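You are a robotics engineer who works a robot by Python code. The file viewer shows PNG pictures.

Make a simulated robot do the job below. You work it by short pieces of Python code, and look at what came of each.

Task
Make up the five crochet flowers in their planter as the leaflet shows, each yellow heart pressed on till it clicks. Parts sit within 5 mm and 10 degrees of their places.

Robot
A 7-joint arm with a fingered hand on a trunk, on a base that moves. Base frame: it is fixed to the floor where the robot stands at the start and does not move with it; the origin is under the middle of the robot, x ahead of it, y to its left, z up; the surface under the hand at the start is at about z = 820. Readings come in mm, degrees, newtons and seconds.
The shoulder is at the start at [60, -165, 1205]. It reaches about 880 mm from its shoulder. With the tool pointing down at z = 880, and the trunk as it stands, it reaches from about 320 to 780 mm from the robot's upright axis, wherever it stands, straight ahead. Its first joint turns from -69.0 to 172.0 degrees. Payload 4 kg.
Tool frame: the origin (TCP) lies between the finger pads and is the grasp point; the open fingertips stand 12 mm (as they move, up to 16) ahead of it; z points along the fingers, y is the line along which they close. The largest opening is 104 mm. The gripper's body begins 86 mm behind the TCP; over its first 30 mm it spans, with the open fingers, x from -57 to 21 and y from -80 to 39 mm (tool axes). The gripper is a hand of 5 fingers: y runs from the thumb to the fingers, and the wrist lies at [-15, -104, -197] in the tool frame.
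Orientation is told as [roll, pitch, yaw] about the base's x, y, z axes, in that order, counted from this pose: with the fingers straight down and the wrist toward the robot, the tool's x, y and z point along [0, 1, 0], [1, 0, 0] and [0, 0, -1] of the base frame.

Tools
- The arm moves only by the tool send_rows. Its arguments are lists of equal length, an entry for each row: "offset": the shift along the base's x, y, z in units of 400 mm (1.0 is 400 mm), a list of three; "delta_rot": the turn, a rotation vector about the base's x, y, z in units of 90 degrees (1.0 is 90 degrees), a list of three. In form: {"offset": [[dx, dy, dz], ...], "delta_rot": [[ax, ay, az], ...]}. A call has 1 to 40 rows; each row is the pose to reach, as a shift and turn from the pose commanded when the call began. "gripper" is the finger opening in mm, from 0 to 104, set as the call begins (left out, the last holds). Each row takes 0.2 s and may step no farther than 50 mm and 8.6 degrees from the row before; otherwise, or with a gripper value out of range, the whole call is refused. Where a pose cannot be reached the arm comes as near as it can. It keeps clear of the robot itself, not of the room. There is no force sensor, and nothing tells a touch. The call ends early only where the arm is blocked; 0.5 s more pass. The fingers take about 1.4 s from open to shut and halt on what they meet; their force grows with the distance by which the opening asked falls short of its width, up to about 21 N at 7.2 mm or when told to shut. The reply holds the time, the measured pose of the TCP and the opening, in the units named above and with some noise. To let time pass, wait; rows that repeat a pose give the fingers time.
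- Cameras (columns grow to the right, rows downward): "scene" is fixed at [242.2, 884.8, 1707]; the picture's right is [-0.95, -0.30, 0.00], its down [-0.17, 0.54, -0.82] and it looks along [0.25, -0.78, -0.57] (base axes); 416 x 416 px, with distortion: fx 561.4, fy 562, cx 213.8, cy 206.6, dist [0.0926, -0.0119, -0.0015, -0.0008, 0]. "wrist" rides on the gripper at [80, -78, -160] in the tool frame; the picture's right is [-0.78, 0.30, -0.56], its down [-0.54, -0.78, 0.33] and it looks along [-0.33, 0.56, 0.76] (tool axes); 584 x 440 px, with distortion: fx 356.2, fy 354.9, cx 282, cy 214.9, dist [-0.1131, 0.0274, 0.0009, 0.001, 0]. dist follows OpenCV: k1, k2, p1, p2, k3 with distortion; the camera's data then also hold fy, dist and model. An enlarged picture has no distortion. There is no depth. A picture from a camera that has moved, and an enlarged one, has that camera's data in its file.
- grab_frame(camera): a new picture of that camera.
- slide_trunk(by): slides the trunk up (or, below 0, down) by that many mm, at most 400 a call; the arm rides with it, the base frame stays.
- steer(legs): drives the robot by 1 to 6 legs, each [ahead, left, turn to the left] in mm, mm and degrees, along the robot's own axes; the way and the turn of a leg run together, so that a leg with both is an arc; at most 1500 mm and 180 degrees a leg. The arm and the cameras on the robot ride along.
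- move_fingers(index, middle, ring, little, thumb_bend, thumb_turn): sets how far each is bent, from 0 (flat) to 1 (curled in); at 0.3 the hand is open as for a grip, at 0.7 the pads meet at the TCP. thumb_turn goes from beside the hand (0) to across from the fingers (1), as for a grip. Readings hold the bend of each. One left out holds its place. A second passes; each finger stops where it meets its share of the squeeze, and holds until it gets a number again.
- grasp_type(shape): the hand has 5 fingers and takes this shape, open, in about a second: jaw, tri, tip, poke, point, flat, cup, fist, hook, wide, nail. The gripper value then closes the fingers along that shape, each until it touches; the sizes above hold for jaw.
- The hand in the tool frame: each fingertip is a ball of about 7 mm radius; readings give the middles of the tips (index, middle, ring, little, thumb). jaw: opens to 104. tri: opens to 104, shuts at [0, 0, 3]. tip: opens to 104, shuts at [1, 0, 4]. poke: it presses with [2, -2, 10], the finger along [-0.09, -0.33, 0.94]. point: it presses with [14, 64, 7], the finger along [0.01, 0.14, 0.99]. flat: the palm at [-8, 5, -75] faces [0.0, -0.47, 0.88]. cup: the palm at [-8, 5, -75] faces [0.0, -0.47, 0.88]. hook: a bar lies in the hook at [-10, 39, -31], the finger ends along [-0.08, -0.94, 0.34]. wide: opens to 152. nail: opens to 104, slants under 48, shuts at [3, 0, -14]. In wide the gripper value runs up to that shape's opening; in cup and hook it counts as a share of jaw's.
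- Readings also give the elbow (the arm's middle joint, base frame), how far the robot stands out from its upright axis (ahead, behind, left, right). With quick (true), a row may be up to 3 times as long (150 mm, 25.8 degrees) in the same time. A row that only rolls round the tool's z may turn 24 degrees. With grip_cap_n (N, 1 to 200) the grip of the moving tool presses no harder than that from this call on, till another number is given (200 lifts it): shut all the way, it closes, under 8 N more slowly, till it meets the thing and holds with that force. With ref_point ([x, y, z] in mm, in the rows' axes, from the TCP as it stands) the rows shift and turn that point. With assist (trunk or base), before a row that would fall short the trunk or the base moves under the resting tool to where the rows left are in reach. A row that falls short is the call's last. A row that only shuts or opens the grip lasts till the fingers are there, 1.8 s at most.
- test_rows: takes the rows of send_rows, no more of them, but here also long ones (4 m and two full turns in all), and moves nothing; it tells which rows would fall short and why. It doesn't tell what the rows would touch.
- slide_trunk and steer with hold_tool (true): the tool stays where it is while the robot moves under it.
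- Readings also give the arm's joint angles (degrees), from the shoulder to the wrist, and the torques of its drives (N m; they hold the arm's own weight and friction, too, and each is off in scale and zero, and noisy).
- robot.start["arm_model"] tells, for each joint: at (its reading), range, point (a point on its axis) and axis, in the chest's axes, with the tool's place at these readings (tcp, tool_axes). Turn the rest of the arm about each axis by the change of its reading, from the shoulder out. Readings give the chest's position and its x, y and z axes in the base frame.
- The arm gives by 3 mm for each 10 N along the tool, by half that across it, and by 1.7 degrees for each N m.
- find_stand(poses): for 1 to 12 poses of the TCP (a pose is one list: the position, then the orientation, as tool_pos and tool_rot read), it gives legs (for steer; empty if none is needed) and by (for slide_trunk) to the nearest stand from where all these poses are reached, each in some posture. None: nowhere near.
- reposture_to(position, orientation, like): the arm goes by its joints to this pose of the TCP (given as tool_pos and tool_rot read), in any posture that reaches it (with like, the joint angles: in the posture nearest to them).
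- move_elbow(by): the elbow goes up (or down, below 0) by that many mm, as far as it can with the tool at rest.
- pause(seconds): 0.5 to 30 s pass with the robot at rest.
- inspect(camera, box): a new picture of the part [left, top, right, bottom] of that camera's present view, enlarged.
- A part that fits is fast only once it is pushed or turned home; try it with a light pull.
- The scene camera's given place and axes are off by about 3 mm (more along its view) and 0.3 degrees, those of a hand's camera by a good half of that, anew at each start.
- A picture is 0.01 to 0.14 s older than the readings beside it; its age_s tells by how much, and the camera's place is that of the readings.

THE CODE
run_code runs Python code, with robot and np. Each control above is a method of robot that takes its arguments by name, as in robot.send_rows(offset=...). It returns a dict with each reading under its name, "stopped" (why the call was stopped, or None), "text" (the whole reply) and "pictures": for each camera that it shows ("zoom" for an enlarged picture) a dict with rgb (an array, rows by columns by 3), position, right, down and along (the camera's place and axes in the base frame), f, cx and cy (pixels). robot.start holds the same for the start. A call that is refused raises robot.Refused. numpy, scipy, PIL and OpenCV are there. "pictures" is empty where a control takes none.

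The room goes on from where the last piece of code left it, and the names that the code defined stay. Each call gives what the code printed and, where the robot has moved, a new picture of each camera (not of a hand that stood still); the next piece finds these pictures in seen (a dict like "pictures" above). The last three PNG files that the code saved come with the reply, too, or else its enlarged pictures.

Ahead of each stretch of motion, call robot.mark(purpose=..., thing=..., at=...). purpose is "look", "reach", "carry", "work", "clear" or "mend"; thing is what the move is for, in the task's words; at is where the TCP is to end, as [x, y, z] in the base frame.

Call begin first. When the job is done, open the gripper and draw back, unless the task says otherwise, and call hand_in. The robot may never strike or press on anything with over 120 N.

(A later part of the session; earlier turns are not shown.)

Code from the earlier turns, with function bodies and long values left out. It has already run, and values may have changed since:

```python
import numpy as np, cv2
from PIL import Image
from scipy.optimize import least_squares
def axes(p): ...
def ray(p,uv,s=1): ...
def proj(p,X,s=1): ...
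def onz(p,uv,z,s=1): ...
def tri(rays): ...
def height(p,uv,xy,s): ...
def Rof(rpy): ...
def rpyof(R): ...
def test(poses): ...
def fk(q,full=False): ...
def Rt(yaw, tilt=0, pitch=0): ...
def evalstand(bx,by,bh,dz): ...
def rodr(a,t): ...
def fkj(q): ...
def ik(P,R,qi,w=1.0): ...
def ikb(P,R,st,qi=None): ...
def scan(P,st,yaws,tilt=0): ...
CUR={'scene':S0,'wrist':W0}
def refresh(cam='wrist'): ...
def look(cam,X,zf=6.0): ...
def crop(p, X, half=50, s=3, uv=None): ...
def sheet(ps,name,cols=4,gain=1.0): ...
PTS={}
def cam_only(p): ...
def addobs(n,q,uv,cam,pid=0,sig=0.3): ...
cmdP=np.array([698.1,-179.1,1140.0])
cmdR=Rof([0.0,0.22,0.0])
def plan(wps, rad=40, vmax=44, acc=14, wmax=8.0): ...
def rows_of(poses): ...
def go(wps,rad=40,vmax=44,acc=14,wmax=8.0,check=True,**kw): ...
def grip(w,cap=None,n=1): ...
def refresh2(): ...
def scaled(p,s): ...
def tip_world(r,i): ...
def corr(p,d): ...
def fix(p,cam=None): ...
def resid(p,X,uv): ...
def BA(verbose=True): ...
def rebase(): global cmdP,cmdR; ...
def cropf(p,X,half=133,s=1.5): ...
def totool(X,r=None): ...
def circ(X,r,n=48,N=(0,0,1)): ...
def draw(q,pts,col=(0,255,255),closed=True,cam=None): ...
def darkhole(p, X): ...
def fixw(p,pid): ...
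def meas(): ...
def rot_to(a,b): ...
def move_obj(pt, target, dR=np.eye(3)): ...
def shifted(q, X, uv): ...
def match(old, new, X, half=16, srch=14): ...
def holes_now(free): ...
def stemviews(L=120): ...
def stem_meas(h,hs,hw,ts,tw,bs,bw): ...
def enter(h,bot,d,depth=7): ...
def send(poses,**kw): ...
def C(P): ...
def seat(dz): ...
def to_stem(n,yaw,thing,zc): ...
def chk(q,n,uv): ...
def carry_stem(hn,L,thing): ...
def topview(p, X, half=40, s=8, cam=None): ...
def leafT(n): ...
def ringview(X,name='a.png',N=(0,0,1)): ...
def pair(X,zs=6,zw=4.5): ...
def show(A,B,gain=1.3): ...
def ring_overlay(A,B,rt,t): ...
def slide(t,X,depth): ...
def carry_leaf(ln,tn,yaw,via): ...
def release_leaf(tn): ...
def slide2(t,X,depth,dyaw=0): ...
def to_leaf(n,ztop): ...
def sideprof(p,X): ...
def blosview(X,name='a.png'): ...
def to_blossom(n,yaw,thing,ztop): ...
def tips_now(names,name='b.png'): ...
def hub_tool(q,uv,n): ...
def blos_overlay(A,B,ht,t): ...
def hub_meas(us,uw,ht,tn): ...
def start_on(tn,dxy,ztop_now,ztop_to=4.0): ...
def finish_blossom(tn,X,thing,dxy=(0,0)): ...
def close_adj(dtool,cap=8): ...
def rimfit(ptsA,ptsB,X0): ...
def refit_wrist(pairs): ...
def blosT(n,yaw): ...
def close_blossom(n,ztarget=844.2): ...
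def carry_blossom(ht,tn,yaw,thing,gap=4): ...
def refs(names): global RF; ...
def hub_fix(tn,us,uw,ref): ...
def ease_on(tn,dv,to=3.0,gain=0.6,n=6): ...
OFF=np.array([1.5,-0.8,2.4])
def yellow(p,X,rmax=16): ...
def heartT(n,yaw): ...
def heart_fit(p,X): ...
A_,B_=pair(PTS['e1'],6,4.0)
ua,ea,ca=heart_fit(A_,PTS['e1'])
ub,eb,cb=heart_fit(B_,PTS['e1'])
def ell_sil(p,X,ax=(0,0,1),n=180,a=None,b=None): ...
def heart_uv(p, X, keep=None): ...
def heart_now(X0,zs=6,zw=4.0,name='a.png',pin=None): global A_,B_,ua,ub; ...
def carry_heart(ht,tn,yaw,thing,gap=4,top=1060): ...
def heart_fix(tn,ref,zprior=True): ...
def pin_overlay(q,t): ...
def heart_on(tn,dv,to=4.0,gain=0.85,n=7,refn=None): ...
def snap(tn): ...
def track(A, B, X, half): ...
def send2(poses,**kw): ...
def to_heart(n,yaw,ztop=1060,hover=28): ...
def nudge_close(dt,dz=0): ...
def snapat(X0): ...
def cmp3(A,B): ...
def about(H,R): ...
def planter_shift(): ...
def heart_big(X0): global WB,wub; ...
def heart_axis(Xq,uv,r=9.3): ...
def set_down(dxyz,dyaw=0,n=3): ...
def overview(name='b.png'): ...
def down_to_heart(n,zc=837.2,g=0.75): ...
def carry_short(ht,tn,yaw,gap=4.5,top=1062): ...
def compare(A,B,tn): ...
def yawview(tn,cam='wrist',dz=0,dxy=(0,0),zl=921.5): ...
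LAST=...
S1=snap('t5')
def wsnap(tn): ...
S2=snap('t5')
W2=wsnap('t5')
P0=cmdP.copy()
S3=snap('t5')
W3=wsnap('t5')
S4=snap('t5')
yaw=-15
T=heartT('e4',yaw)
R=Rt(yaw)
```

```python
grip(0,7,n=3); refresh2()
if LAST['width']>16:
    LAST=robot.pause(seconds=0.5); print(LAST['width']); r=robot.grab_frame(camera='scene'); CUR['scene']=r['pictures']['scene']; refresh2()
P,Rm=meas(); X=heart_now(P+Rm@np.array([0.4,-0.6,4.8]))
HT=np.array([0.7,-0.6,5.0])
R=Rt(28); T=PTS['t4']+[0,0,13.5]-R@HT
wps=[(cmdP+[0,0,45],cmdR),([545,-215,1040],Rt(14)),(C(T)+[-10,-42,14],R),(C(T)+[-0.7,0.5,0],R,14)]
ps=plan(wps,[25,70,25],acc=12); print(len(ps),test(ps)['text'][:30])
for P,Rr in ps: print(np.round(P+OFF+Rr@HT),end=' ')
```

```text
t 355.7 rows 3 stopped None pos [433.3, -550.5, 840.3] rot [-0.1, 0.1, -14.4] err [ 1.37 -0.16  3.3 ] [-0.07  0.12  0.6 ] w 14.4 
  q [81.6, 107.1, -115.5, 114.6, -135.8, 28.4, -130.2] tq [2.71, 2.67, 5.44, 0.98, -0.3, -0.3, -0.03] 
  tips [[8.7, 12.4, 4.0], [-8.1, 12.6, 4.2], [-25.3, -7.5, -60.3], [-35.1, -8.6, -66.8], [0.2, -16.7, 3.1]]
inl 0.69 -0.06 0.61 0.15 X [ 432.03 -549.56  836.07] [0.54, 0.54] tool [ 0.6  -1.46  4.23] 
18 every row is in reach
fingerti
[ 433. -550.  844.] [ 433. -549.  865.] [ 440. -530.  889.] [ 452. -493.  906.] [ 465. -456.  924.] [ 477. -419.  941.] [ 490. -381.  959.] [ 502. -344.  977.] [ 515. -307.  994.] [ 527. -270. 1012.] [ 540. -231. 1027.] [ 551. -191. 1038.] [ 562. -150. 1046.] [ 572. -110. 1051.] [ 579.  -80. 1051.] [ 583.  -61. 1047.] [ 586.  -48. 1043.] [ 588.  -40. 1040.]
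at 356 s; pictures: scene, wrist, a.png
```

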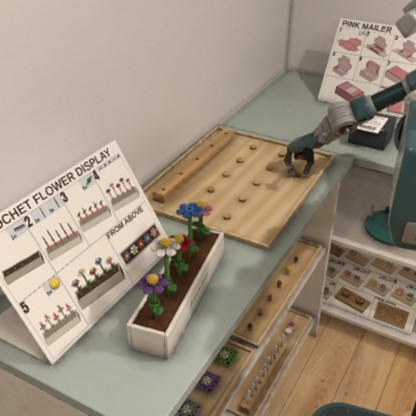

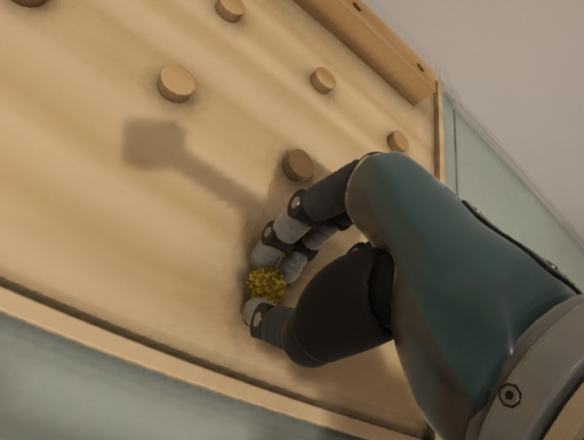

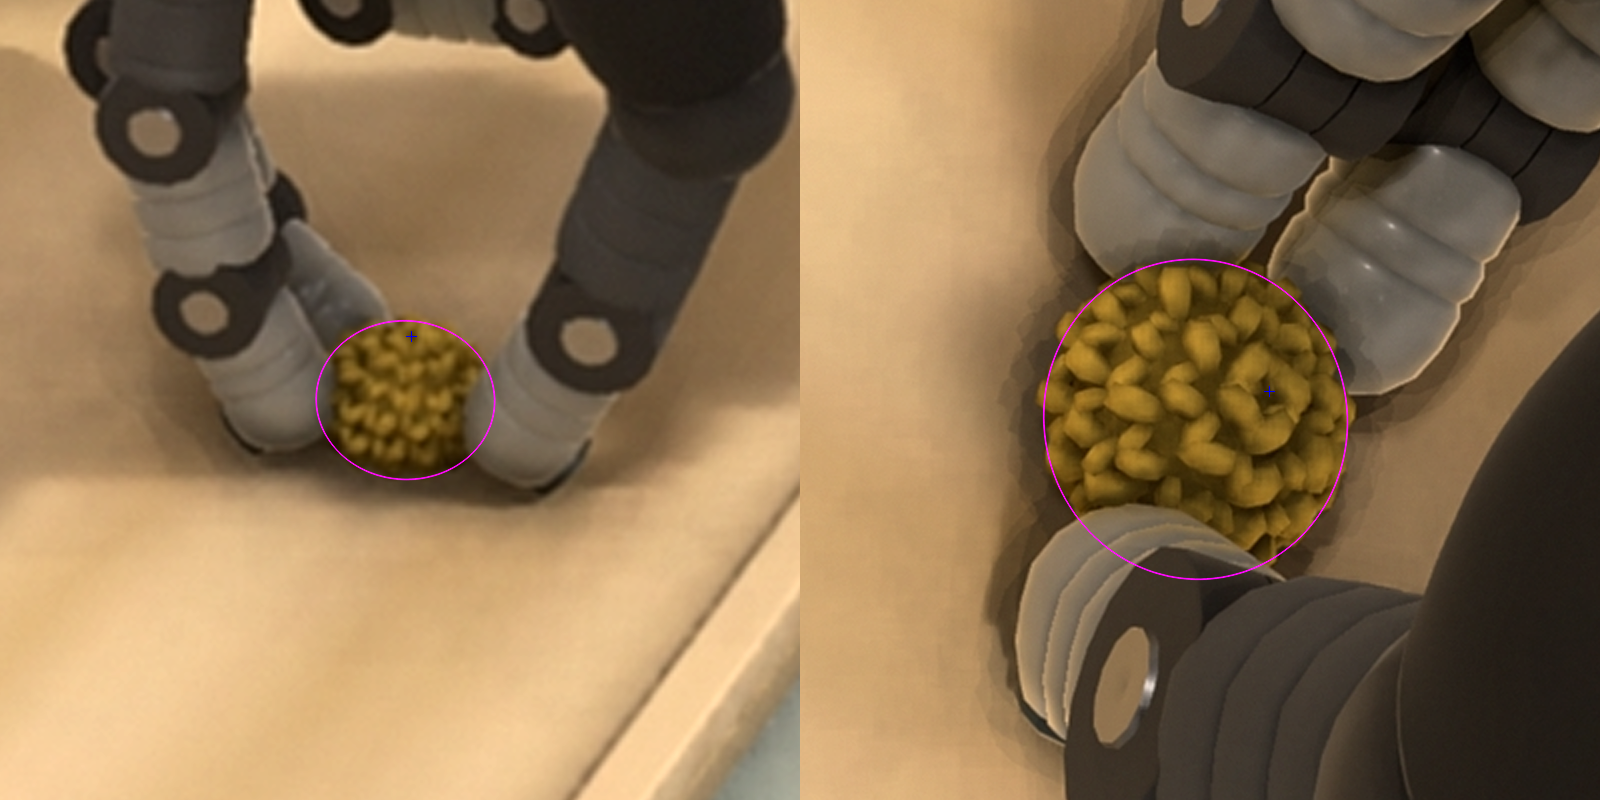

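```python
robot.mark(purpose='carry',thing='fifth yellow heart to the blue flower',at=(T-[0,0,13.5]).tolist())
send(ps); refresh2()
P,Rm=meas(); X=heart_now(P+Rm@HT,6,3.3,pin='t4')
def hub_ref(tn):
    c=PTS[tn]+[0,0,-8.7]; q=fix(cropf(look('wrist',c,6),c,150,3)); q2=dict(q); q2['rgb']=q['rgb'].copy(); pin_overlay(q2,PTS[tn]); sheet([q2],'b.png',1,1.6); return q
HQ=hub_ref('t4')
```

```text
t 359.7 rows 18 stopped None pos [591.6, -39.7, 1046.2] rot [0.1, 0.0, 28.1] err [4.61 0.08 3.54] [0.09 0.05 0.1 ] w 14.3 
  q [94.3, 34.8, -87.7, 115.3, -115.3, 70.9, -122.9] tq [17.13, 1.08, 6.81, -0.06, -0.73, -0.39, 0.0] 
  tips [[8.7, 12.4, 4.0], [-8.1, 12.6, 4.2], [-25.1, -4.3, -66.5], [-36.8, -4.9, -70.8], [0.2, -16.7, 3.1]]
inl 0.61 -0.13 0.81 -0.09 X [ 592.03  -41.67 1039.75] [0.11, 0.11] tool [-1.96 -0.55  6.44] ('heart-pin', array([ 3.7 , -0.93, 13.19]))
at 360 s; pictures: scene, wrist, a.png, b.png
```

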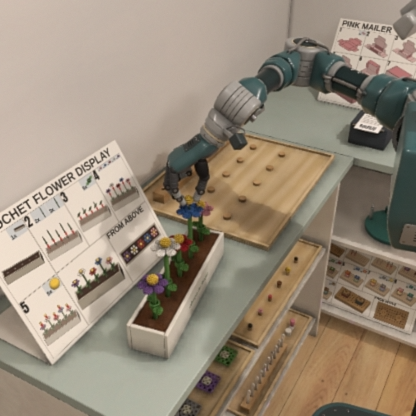

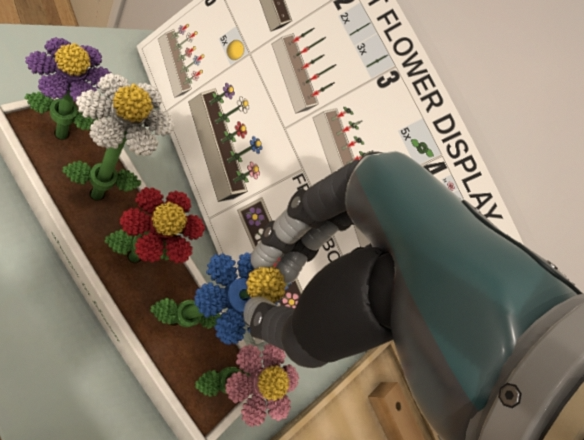

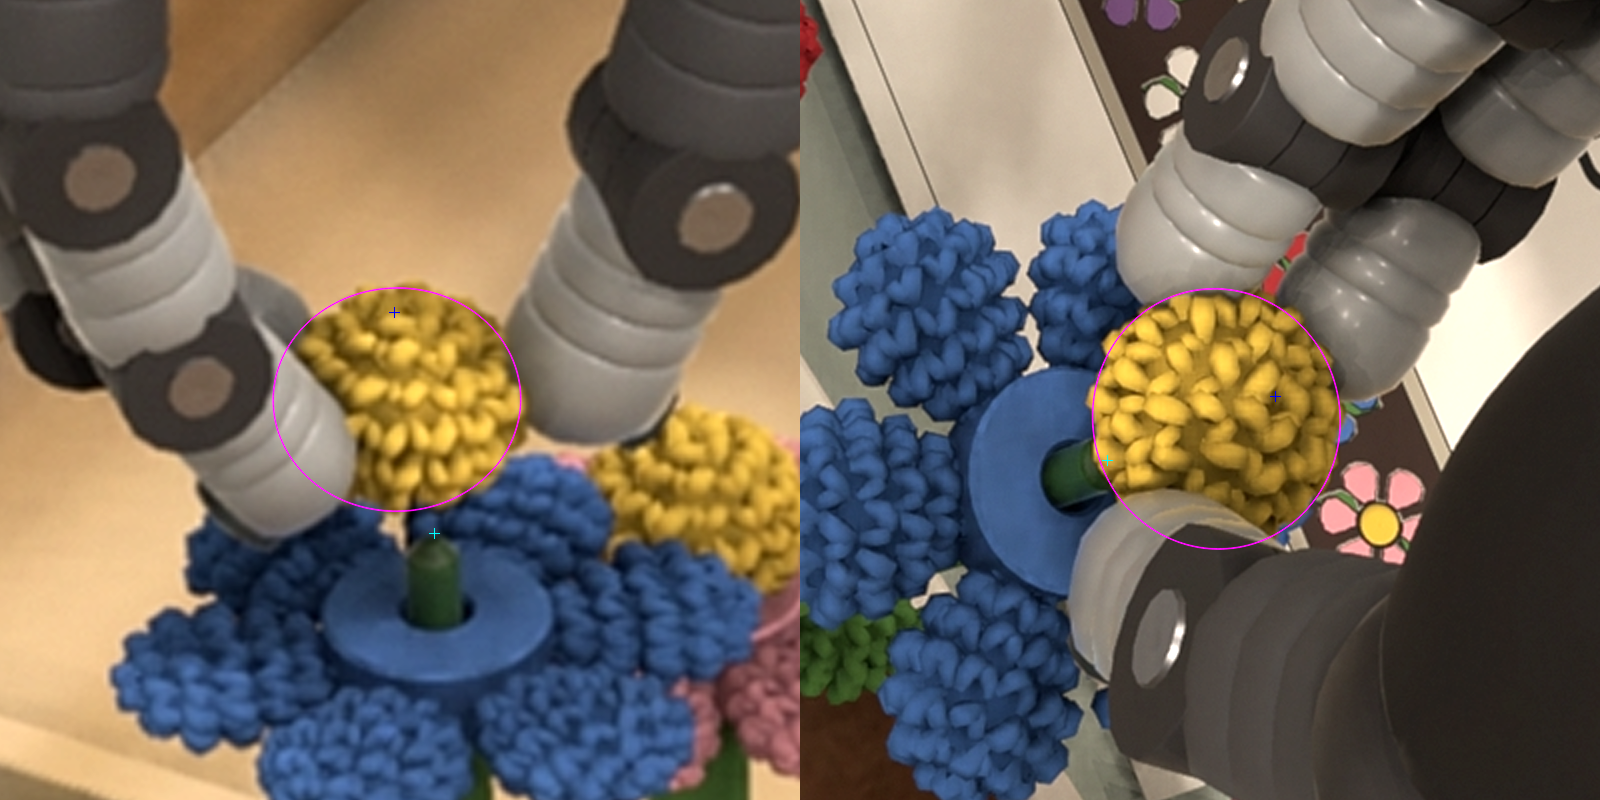

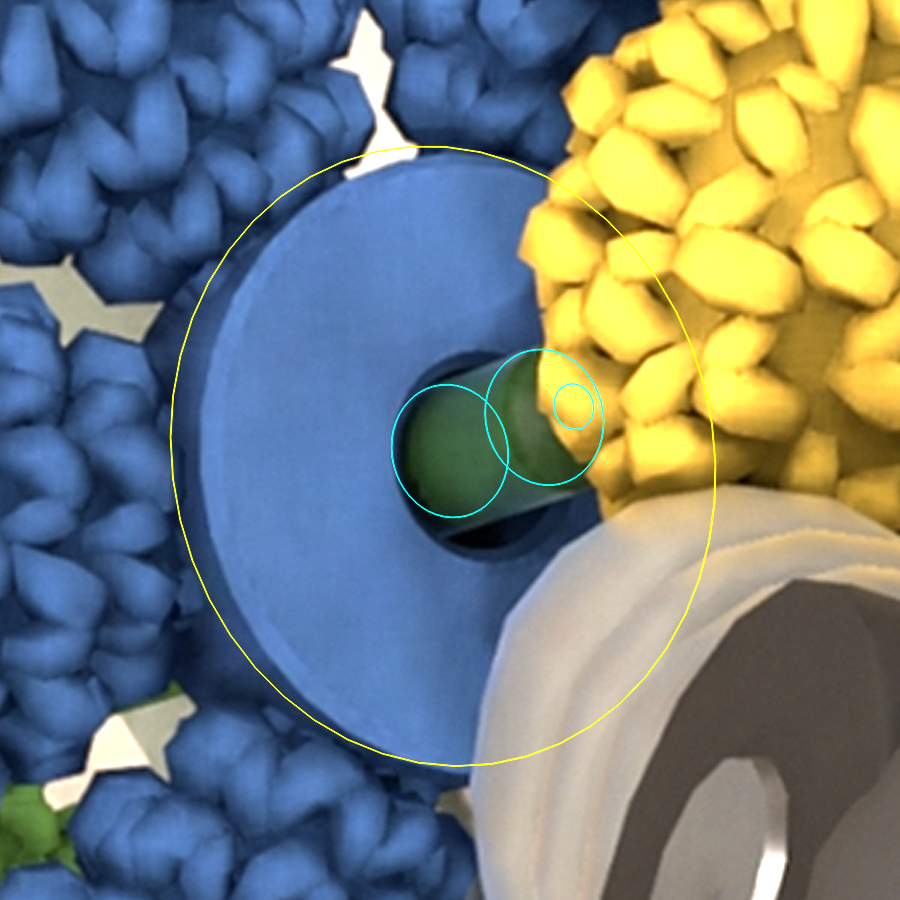

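```python
HT=np.array([-0.3,-0.8,5.4])
def heart_fix2(tn,shift):
    c=PTS[tn]+[0,0,-4]; dl=refit_wrist([(HQ,c,proj(HQ,c)+np.array(shift))]); B2=corr(B_,dl); t=PTS[tn]
    X,e=tri([ray(A_,ua),ray(B2,ub)]); print('heart-tip',X-t,e,'tool',totool(X)); return X-t
HQraw=HQ
def refit_fixed(q,X,uv):
    def f(dl): return np.concatenate([resid(corr(q,dl),X,uv)/0.15,dl/[1,1,1,.2,.2,.2]])
    return least_squares(f,np.zeros(6)).x
def heart_fix2(tn,shift):
    c=PTS[tn]+[0,0,-4]; dl=refit_fixed(HQ,c,proj(HQ,c)+np.array(shift)); B2=corr(B_,dl); t=PTS[tn]
    X,e=tri([ray(A_,ua),ray(B2,ub)]); print('refit',dl,'heart-tip',X-t,e,'tool',totool(X)); return X-t
dv=heart_fix2('t4',(20,5))
X=heart_on('t4',dv,8.8,gain=0.75,n=6); HQ=hub_ref('t4')
```

```text
refit [-0.42 -0.11 -0.02  0.02 -0.06  0.02] heart-tip [ 3.3  -0.36 13.45] [0.13, 0.13] tool [-1.27 -0.64  6.18]
t 361.4 rows 6 stopped None pos [587.0, -39.1, 1040.9] rot [0.2, -0.1, 28.1] err [2.48 0.41 2.89] [0.22 0.01 0.1 ] w 14.5 
  q [93.8, 35.0, -88.0, 116.2, -116.2, 70.8, -122.0] tq [16.65, 0.88, 6.87, -0.09, -0.74, -0.48, -0.05] 
  tips [[8.7, 12.4, 4.0], [-8.1, 12.6, 4.2], [-25.1, -4.3, -66.5], [-36.8, -4.9, -70.8], [0.8, -17.5, 3.0]]
inl 0.64 -0.11 0.82 -0.1 X [ 586.84  -40.24 1035.68] [0.35, 0.35] tool [-0.95 -0.68  5.22] ('heart-pin', array([-1.49,  0.51,  9.12]))
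at 361 s; pictures: scene, wrist, a.png, b.png
```

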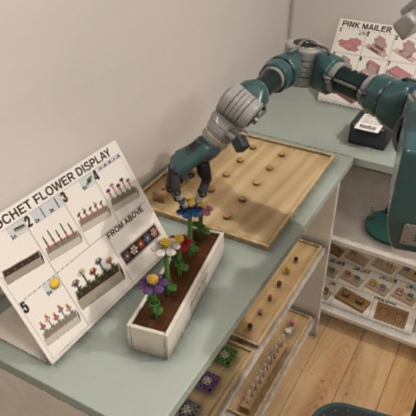

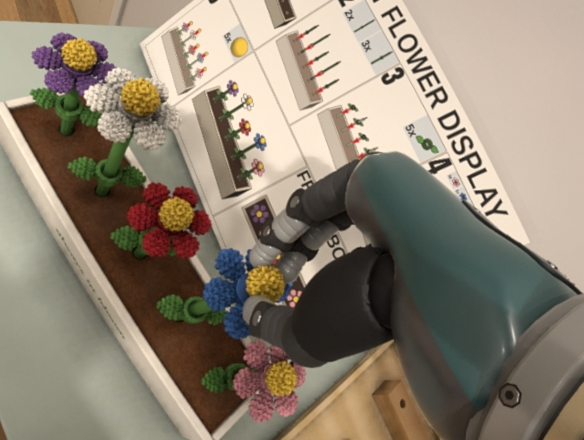

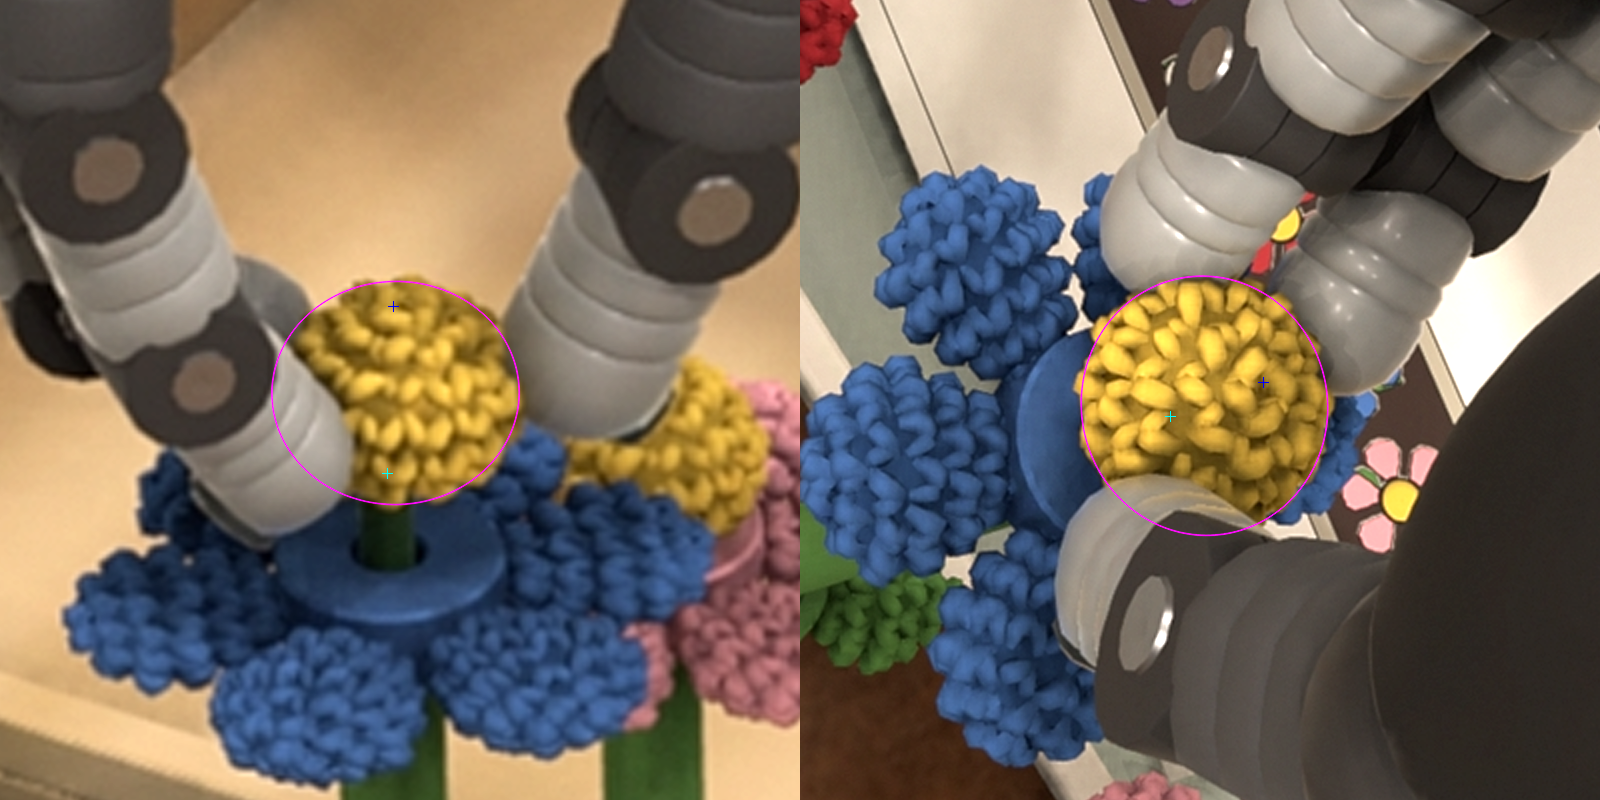

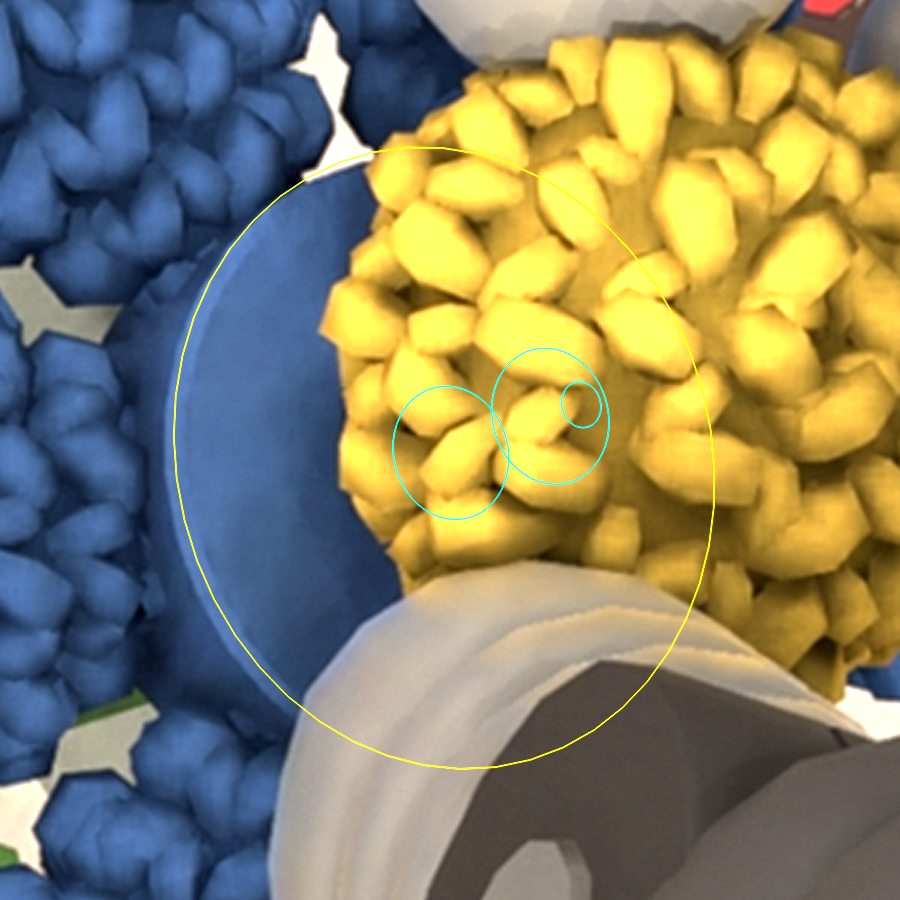

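```python
dv=heart_fix2('t4',(-18,6))
robot.mark(purpose='work',thing='press the fifth yellow heart onto the blue flower',at=(PTS['t4']+[0,0,4]).tolist())
Sa=snap('t4'); P0=cmdP.copy(); d=np.r_[-0.55*dv[:2],-(dv[2]+0.5+2.5)]
send([(P0+d*[w,w,u],cmdR) for u,w in ((0.03,0.3),(0.12,0.7),(0.27,1),(0.45,1),(0.65,1),(0.85,1),(1.0,1))]); refresh2()
S1=snap('t4'); compare(Sa,S1,'t4')
X=heart_now(PTS['t4']+[0,0,-1],6,3.3,pin='t4')
```

```text
refit [ 0.38 -0.12  0.05  0.02  0.06 -0.01] heart-tip [-1.18  0.34  9.18] [0.05, 0.05] tool [-1.24 -0.5   5.16]
t 363.1 rows 7 stopped None pos [586.3, -40.6, 1030.4] rot [0.2, -0.2, 28.0] err [ 1.13 -0.9   4.57] [ 0.27 -0.08  0.  ] w 14.6 
  q [92.6, 35.2, -88.7, 116.4, -117.9, 70.1, -121.6] tq [15.85, 0.62, 5.79, -0.21, -0.44, -0.42, -0.09] 
  tips [[8.7, 12.4, 4.0], [-8.1, 12.6, 4.2], [-25.1, -4.3, -66.5], [-36.8, -4.9, -70.8], [0.8, -17.5, 3.0]]
 heart (-0.87, -6.74, 0.34) petals [(1.59, -0.66, 0.97), (1.69, -0.33, 0.87), (1.7, -0.77, 0.73)]
inl 0.66 -0.17 0.83 0.05 X [ 586.77  -40.6  1025.56] [0.14, 0.14] tool [-0.24  0.4   4.84] ('heart-pin', array([-1.56,  0.15, -1.  ]))
at 363 s; pictures: scene, wrist, a.png
```

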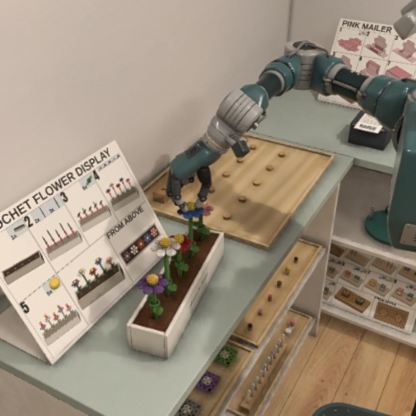

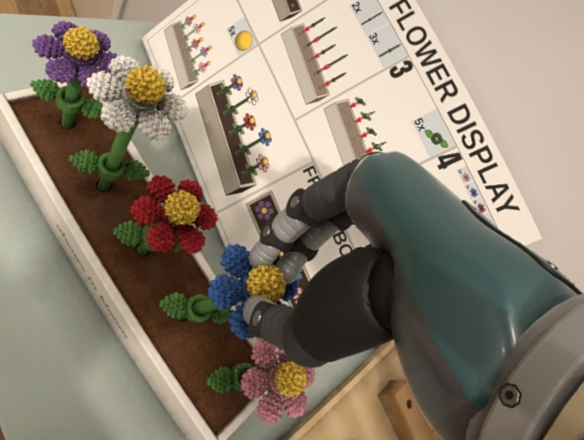

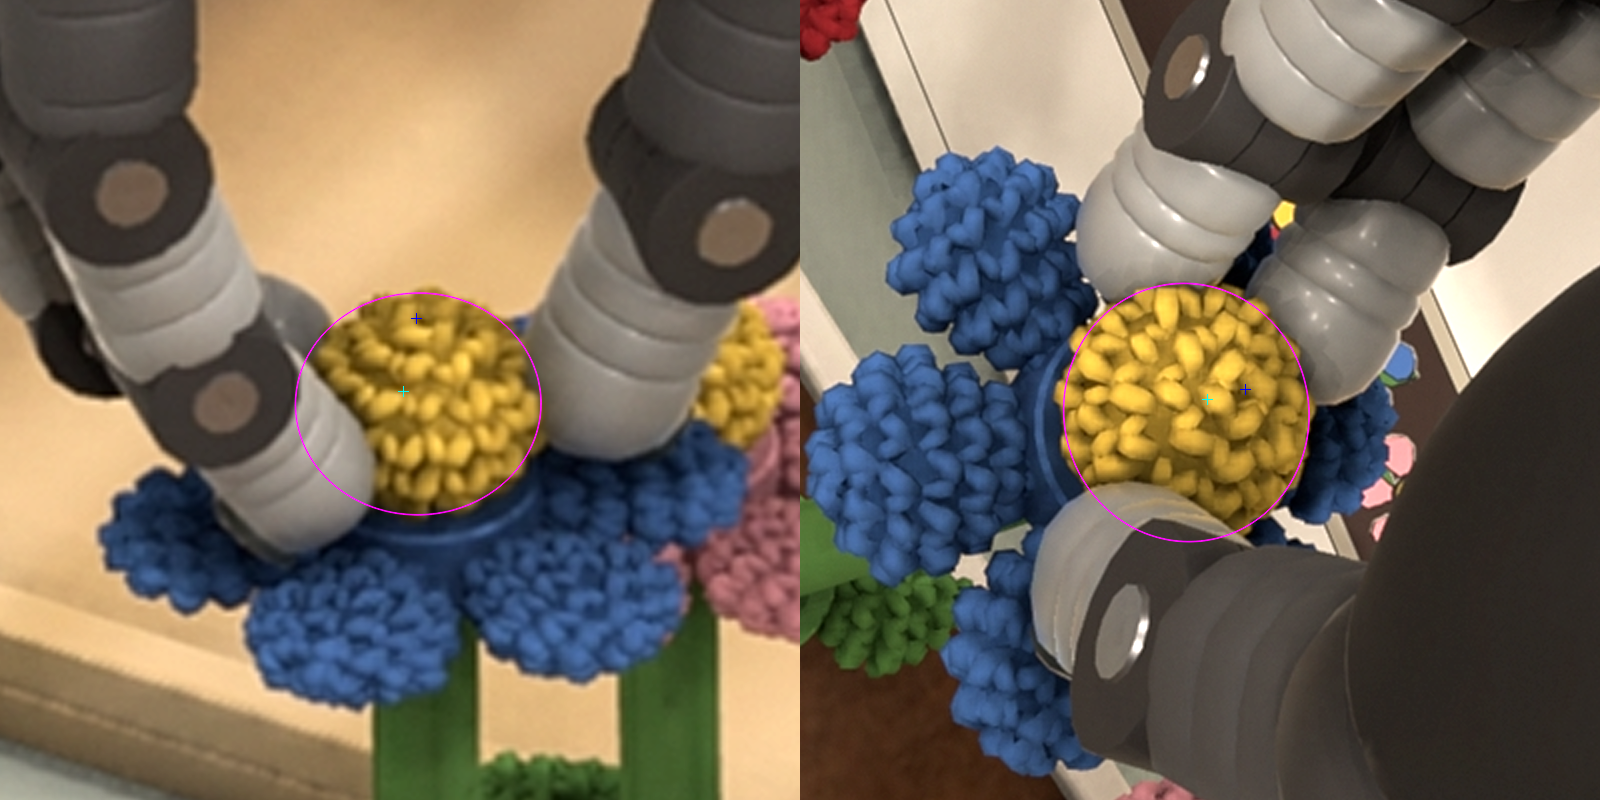

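```python
P0=cmdP.copy()
send([(P0+np.array([0.3,0,-8.5])*u,cmdR) for u in (0.1,0.35,0.65,0.9,1.0)],gripper=0,grip_cap_n=14); refresh2()
S2=snap('t4'); compare(S1,S2,'t4')
robot.mark(purpose='work',thing='light pull on the fifth yellow heart',at=(PTS['t4']+[0,0,8]).tolist())
P0=cmdP.copy()
send([(P0+[min(z/9,1)*0.5,0,z],cmdR) for z in (2.5,6,9,11,12.2)]); refresh2()
S3=snap('t4'); compare(S1,S3,'t4')
sheet([S2,S3],'a.png',2,1.3)
```

```text
t 364.3 rows 5 stopped None pos [587.3, -40.6, 1028.2] rot [0.1, -0.6, 28.1] err [ 1.83 -0.9  10.87] [ 0.37 -0.48  0.1 ] w 12.6 
  q [92.2, 35.2, -88.9, 116.1, -118.6, 69.6, -121.7] tq [10.16, 0.49, 1.54, 0.06, 0.4, 0.5, -0.15] 
  tips [[10.4, 11.5, 4.1], [-9.2, 12.3, 3.6], [-25.1, -4.3, -66.5], [-36.8, -4.9, -70.8], [0.2, -15.4, 3.2]]
 heart (-1.7, -0.0, 0.9) petals [(-1.31, 1.09, 0.71), (-1.24, 0.22, 0.9), (-1.42, 0.99, 0.77)]
t 365.8 rows 5 stopped None pos [587.8, -41.5, 1031.9] rot [0.1, -0.1, 28.1] err [ 1.83 -1.8   2.37] [ 0.14 -0.04  0.1 ] w 11.5 
  q [92.9, 35.2, -88.5, 116.3, -117.4, 70.3, -121.9] tq [17.65, 0.58, 7.29, -0.14, -0.63, -0.42, 0.0] 
  tips [[9.8, 11.7, 3.7], [-9.2, 12.3, 3.6], [-25.1, -4.3, -66.5], [-36.8, -4.9, -70.8], [0.2, -15.4, 3.2]]
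 heart (-1.88, 3.92, 0.88) petals [(-1.41, -8.42, 0.46), (-2.53, 5.04, 0.87), (-2.38, 3.51, 0.53)]
at 366 s; pictures: scene, wrist, a.png
```

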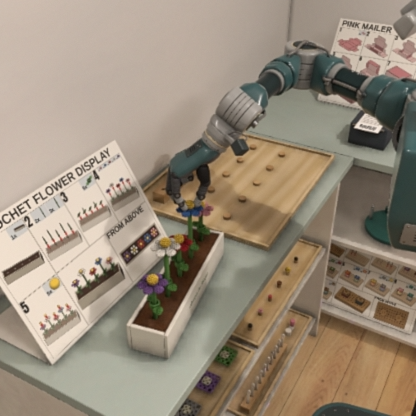

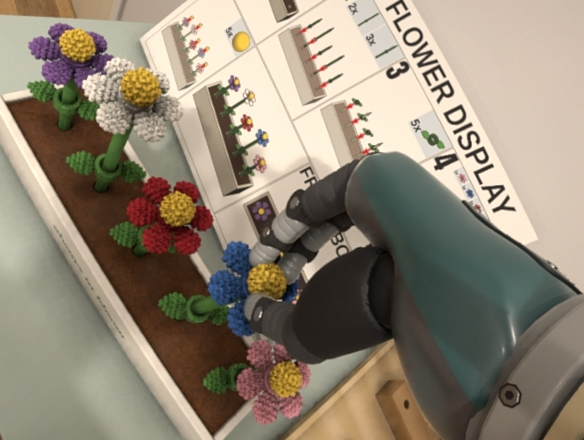

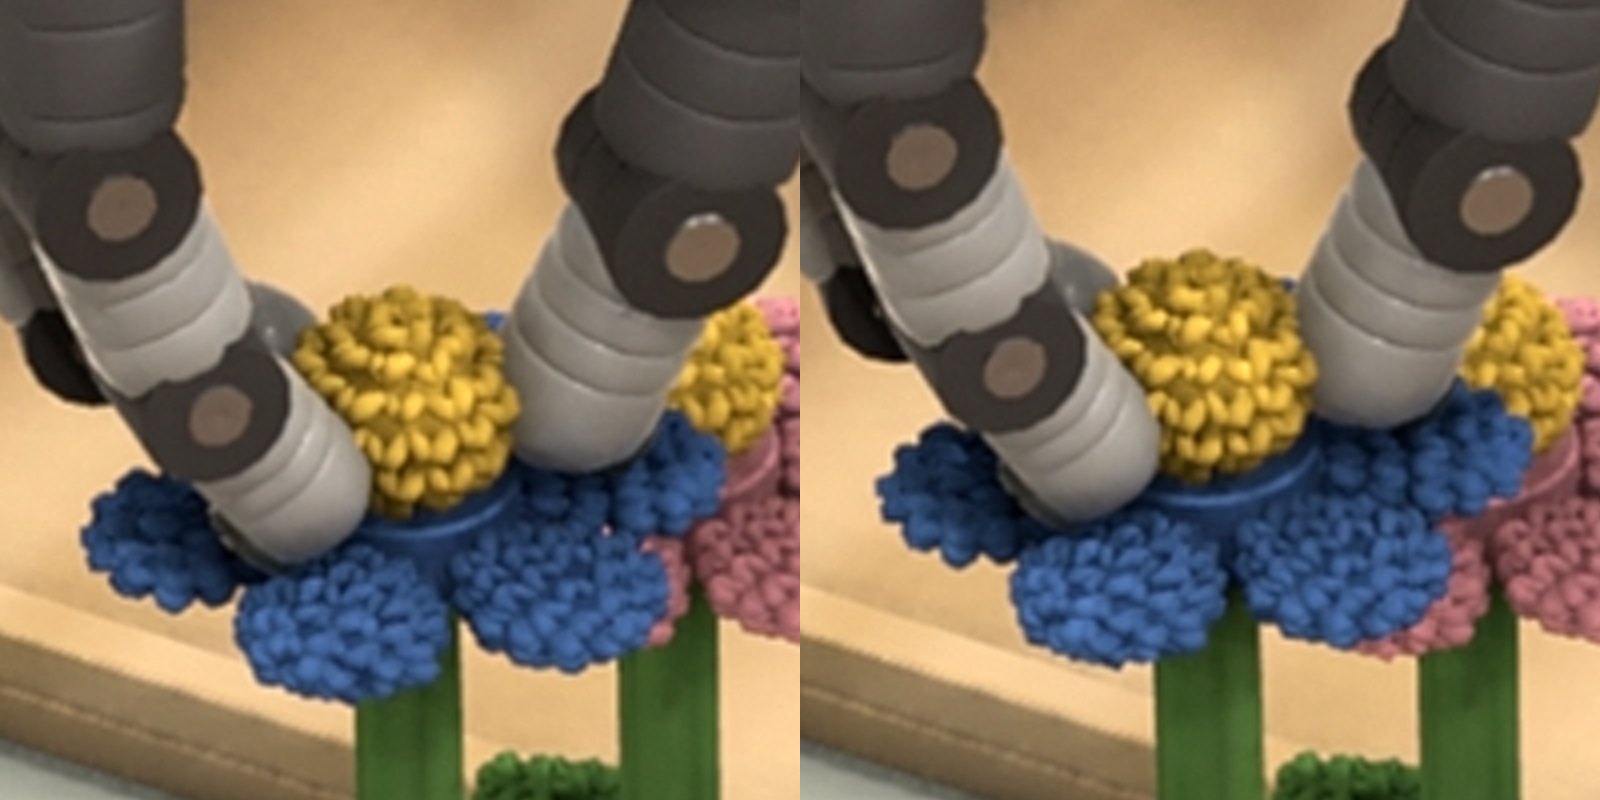

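```python
sheet(yawview('t4',dz=3.5,dxy=(0.3,0))+yawview('t4','scene',3.5,(0.3,0)),'a.png',2,1.5); overview()
```

```text
at 366 s; pictures: a.png, b.png
```

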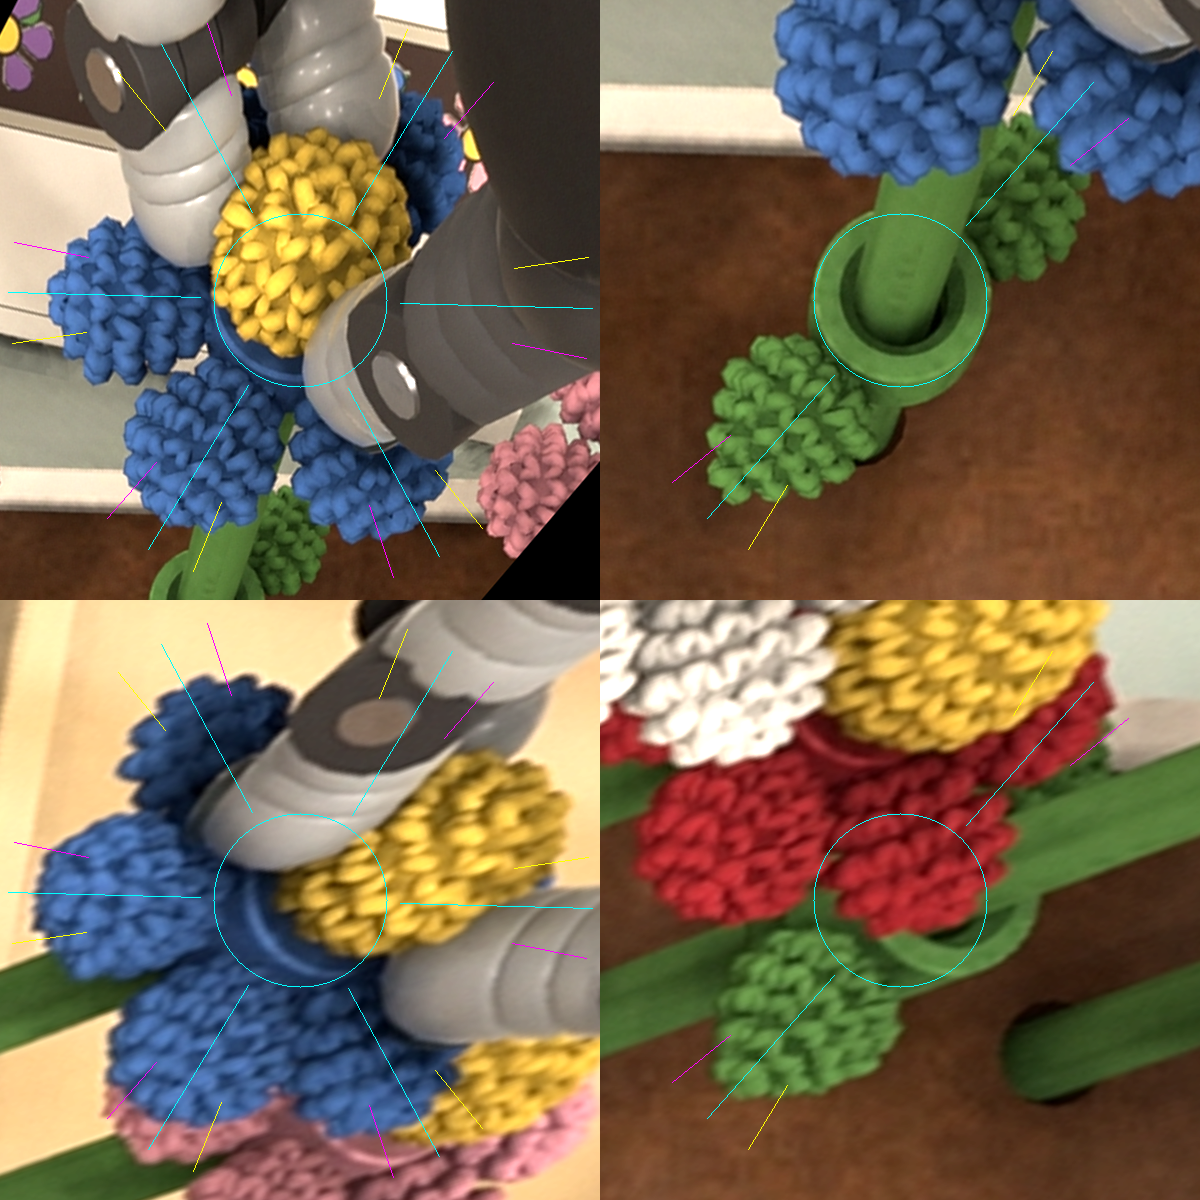

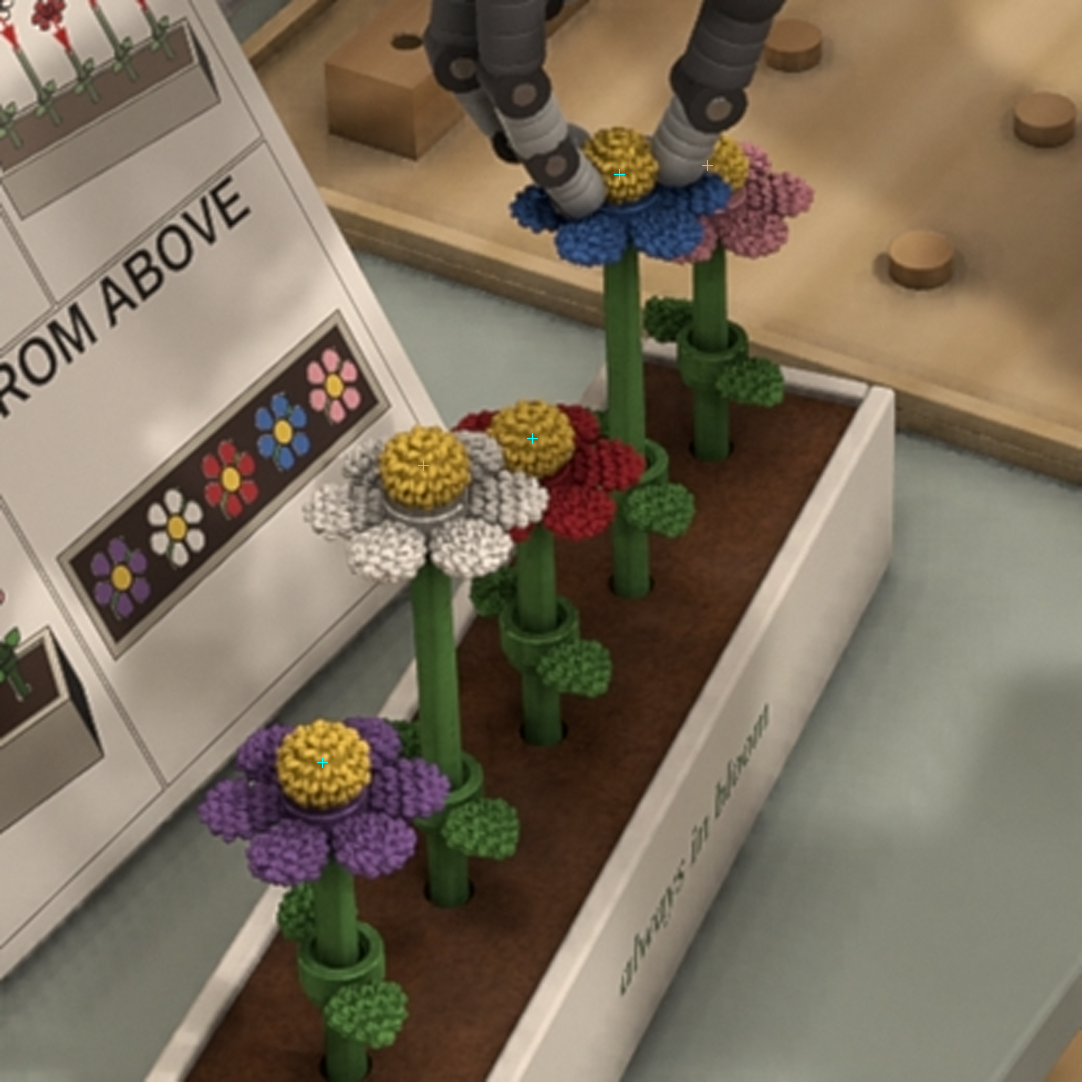

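```python
robot.mark(purpose='work',thing='set the blue flower back down in its hole',at=(PTS['t4']+[0,0,3]).tolist())
set_down([-0.3,0,-4.8],0,3); refresh2()
S4=snap('t4'); compare(S1,S4,'t4')
robot.mark(purpose='clear',thing='blue flower with its heart; job done',at=[545,-95,1125])
grip(40,7)
go([(cmdP+[0,0,45],cmdR),(C([545,-95,1125]),Rt(12))],rad=25,vmax=36,acc=12); refresh2()
overview()
w=scaled(CUR['wrist'],2); Image.fromarray(w['rgb']).save('c.png')
```

```text
t 366.8 rows 3 stopped None pos [587.7, -40.6, 1028.8] rot [0.2, -0.2, 28.1] err [ 2.03 -0.9   4.07] [ 0.27 -0.08  0.1 ] w 11.0 
  q [92.5, 35.2, -88.7, 116.1, -117.9, 69.9, -122.0] tq [16.64, -0.34, 6.59, -0.42, -0.61, -0.41, -0.02] 
  tips [[10.5, 11.7, 4.8], [-8.1, 11.8, 4.2], [-25.1, -4.3, -66.5], [-36.8, -4.9, -70.8], [0.2, -15.4, 3.2]]
 heart (-2.69, 0.11, 0.91) petals [(-2.08, -1.75, 0.46), (-3.27, 1.21, 0.88), (-3.23, -0.11, 0.53)]
t 368.5 rows 1 stopped None pos [588.4, -40.3, 1028.6] rot [0.2, -0.1, 28.1] err [ 2.73 -0.6   3.87] [0.22 0.01 0.1 ] w 39.3 
  q [92.4, 35.2, -88.8, 116.2, -118.0, 69.9, -121.8] tq [16.99, 0.44, 6.92, -0.48, -0.65, -0.43, -0.02] 
  tips [[9.1, 27.1, 3.8], [-8.4, 27.1, 3.1], [-25.1, -8.0, -57.1], [-36.0, -9.4, -62.4], [0.5, -28.4, 3.0]]
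t 370.3 rows 7 stopped None pos [545.0, -94.7, 1124.7] rot [0.2, 0.0, 12.4] err [ 1.5 -0.5  2.1] [0.2  0.04 0.4 ] w 39.3 
  q [104.4, 41.2, -82.8, 125.0, -106.8, 85.9, -107.6] tq [15.55, -0.81, 5.79, -2.14, -0.7, -0.17, -0.08] 
  tips [[9.1, 27.1, 3.8], [-8.4, 27.1, 3.1], [-24.9, -7.1, -56.0], [-36.0, -9.4, -62.4], [0.5, -28.4, 3.0]]
at 370 s; pictures: scene, wrist, b.png, c.png
```

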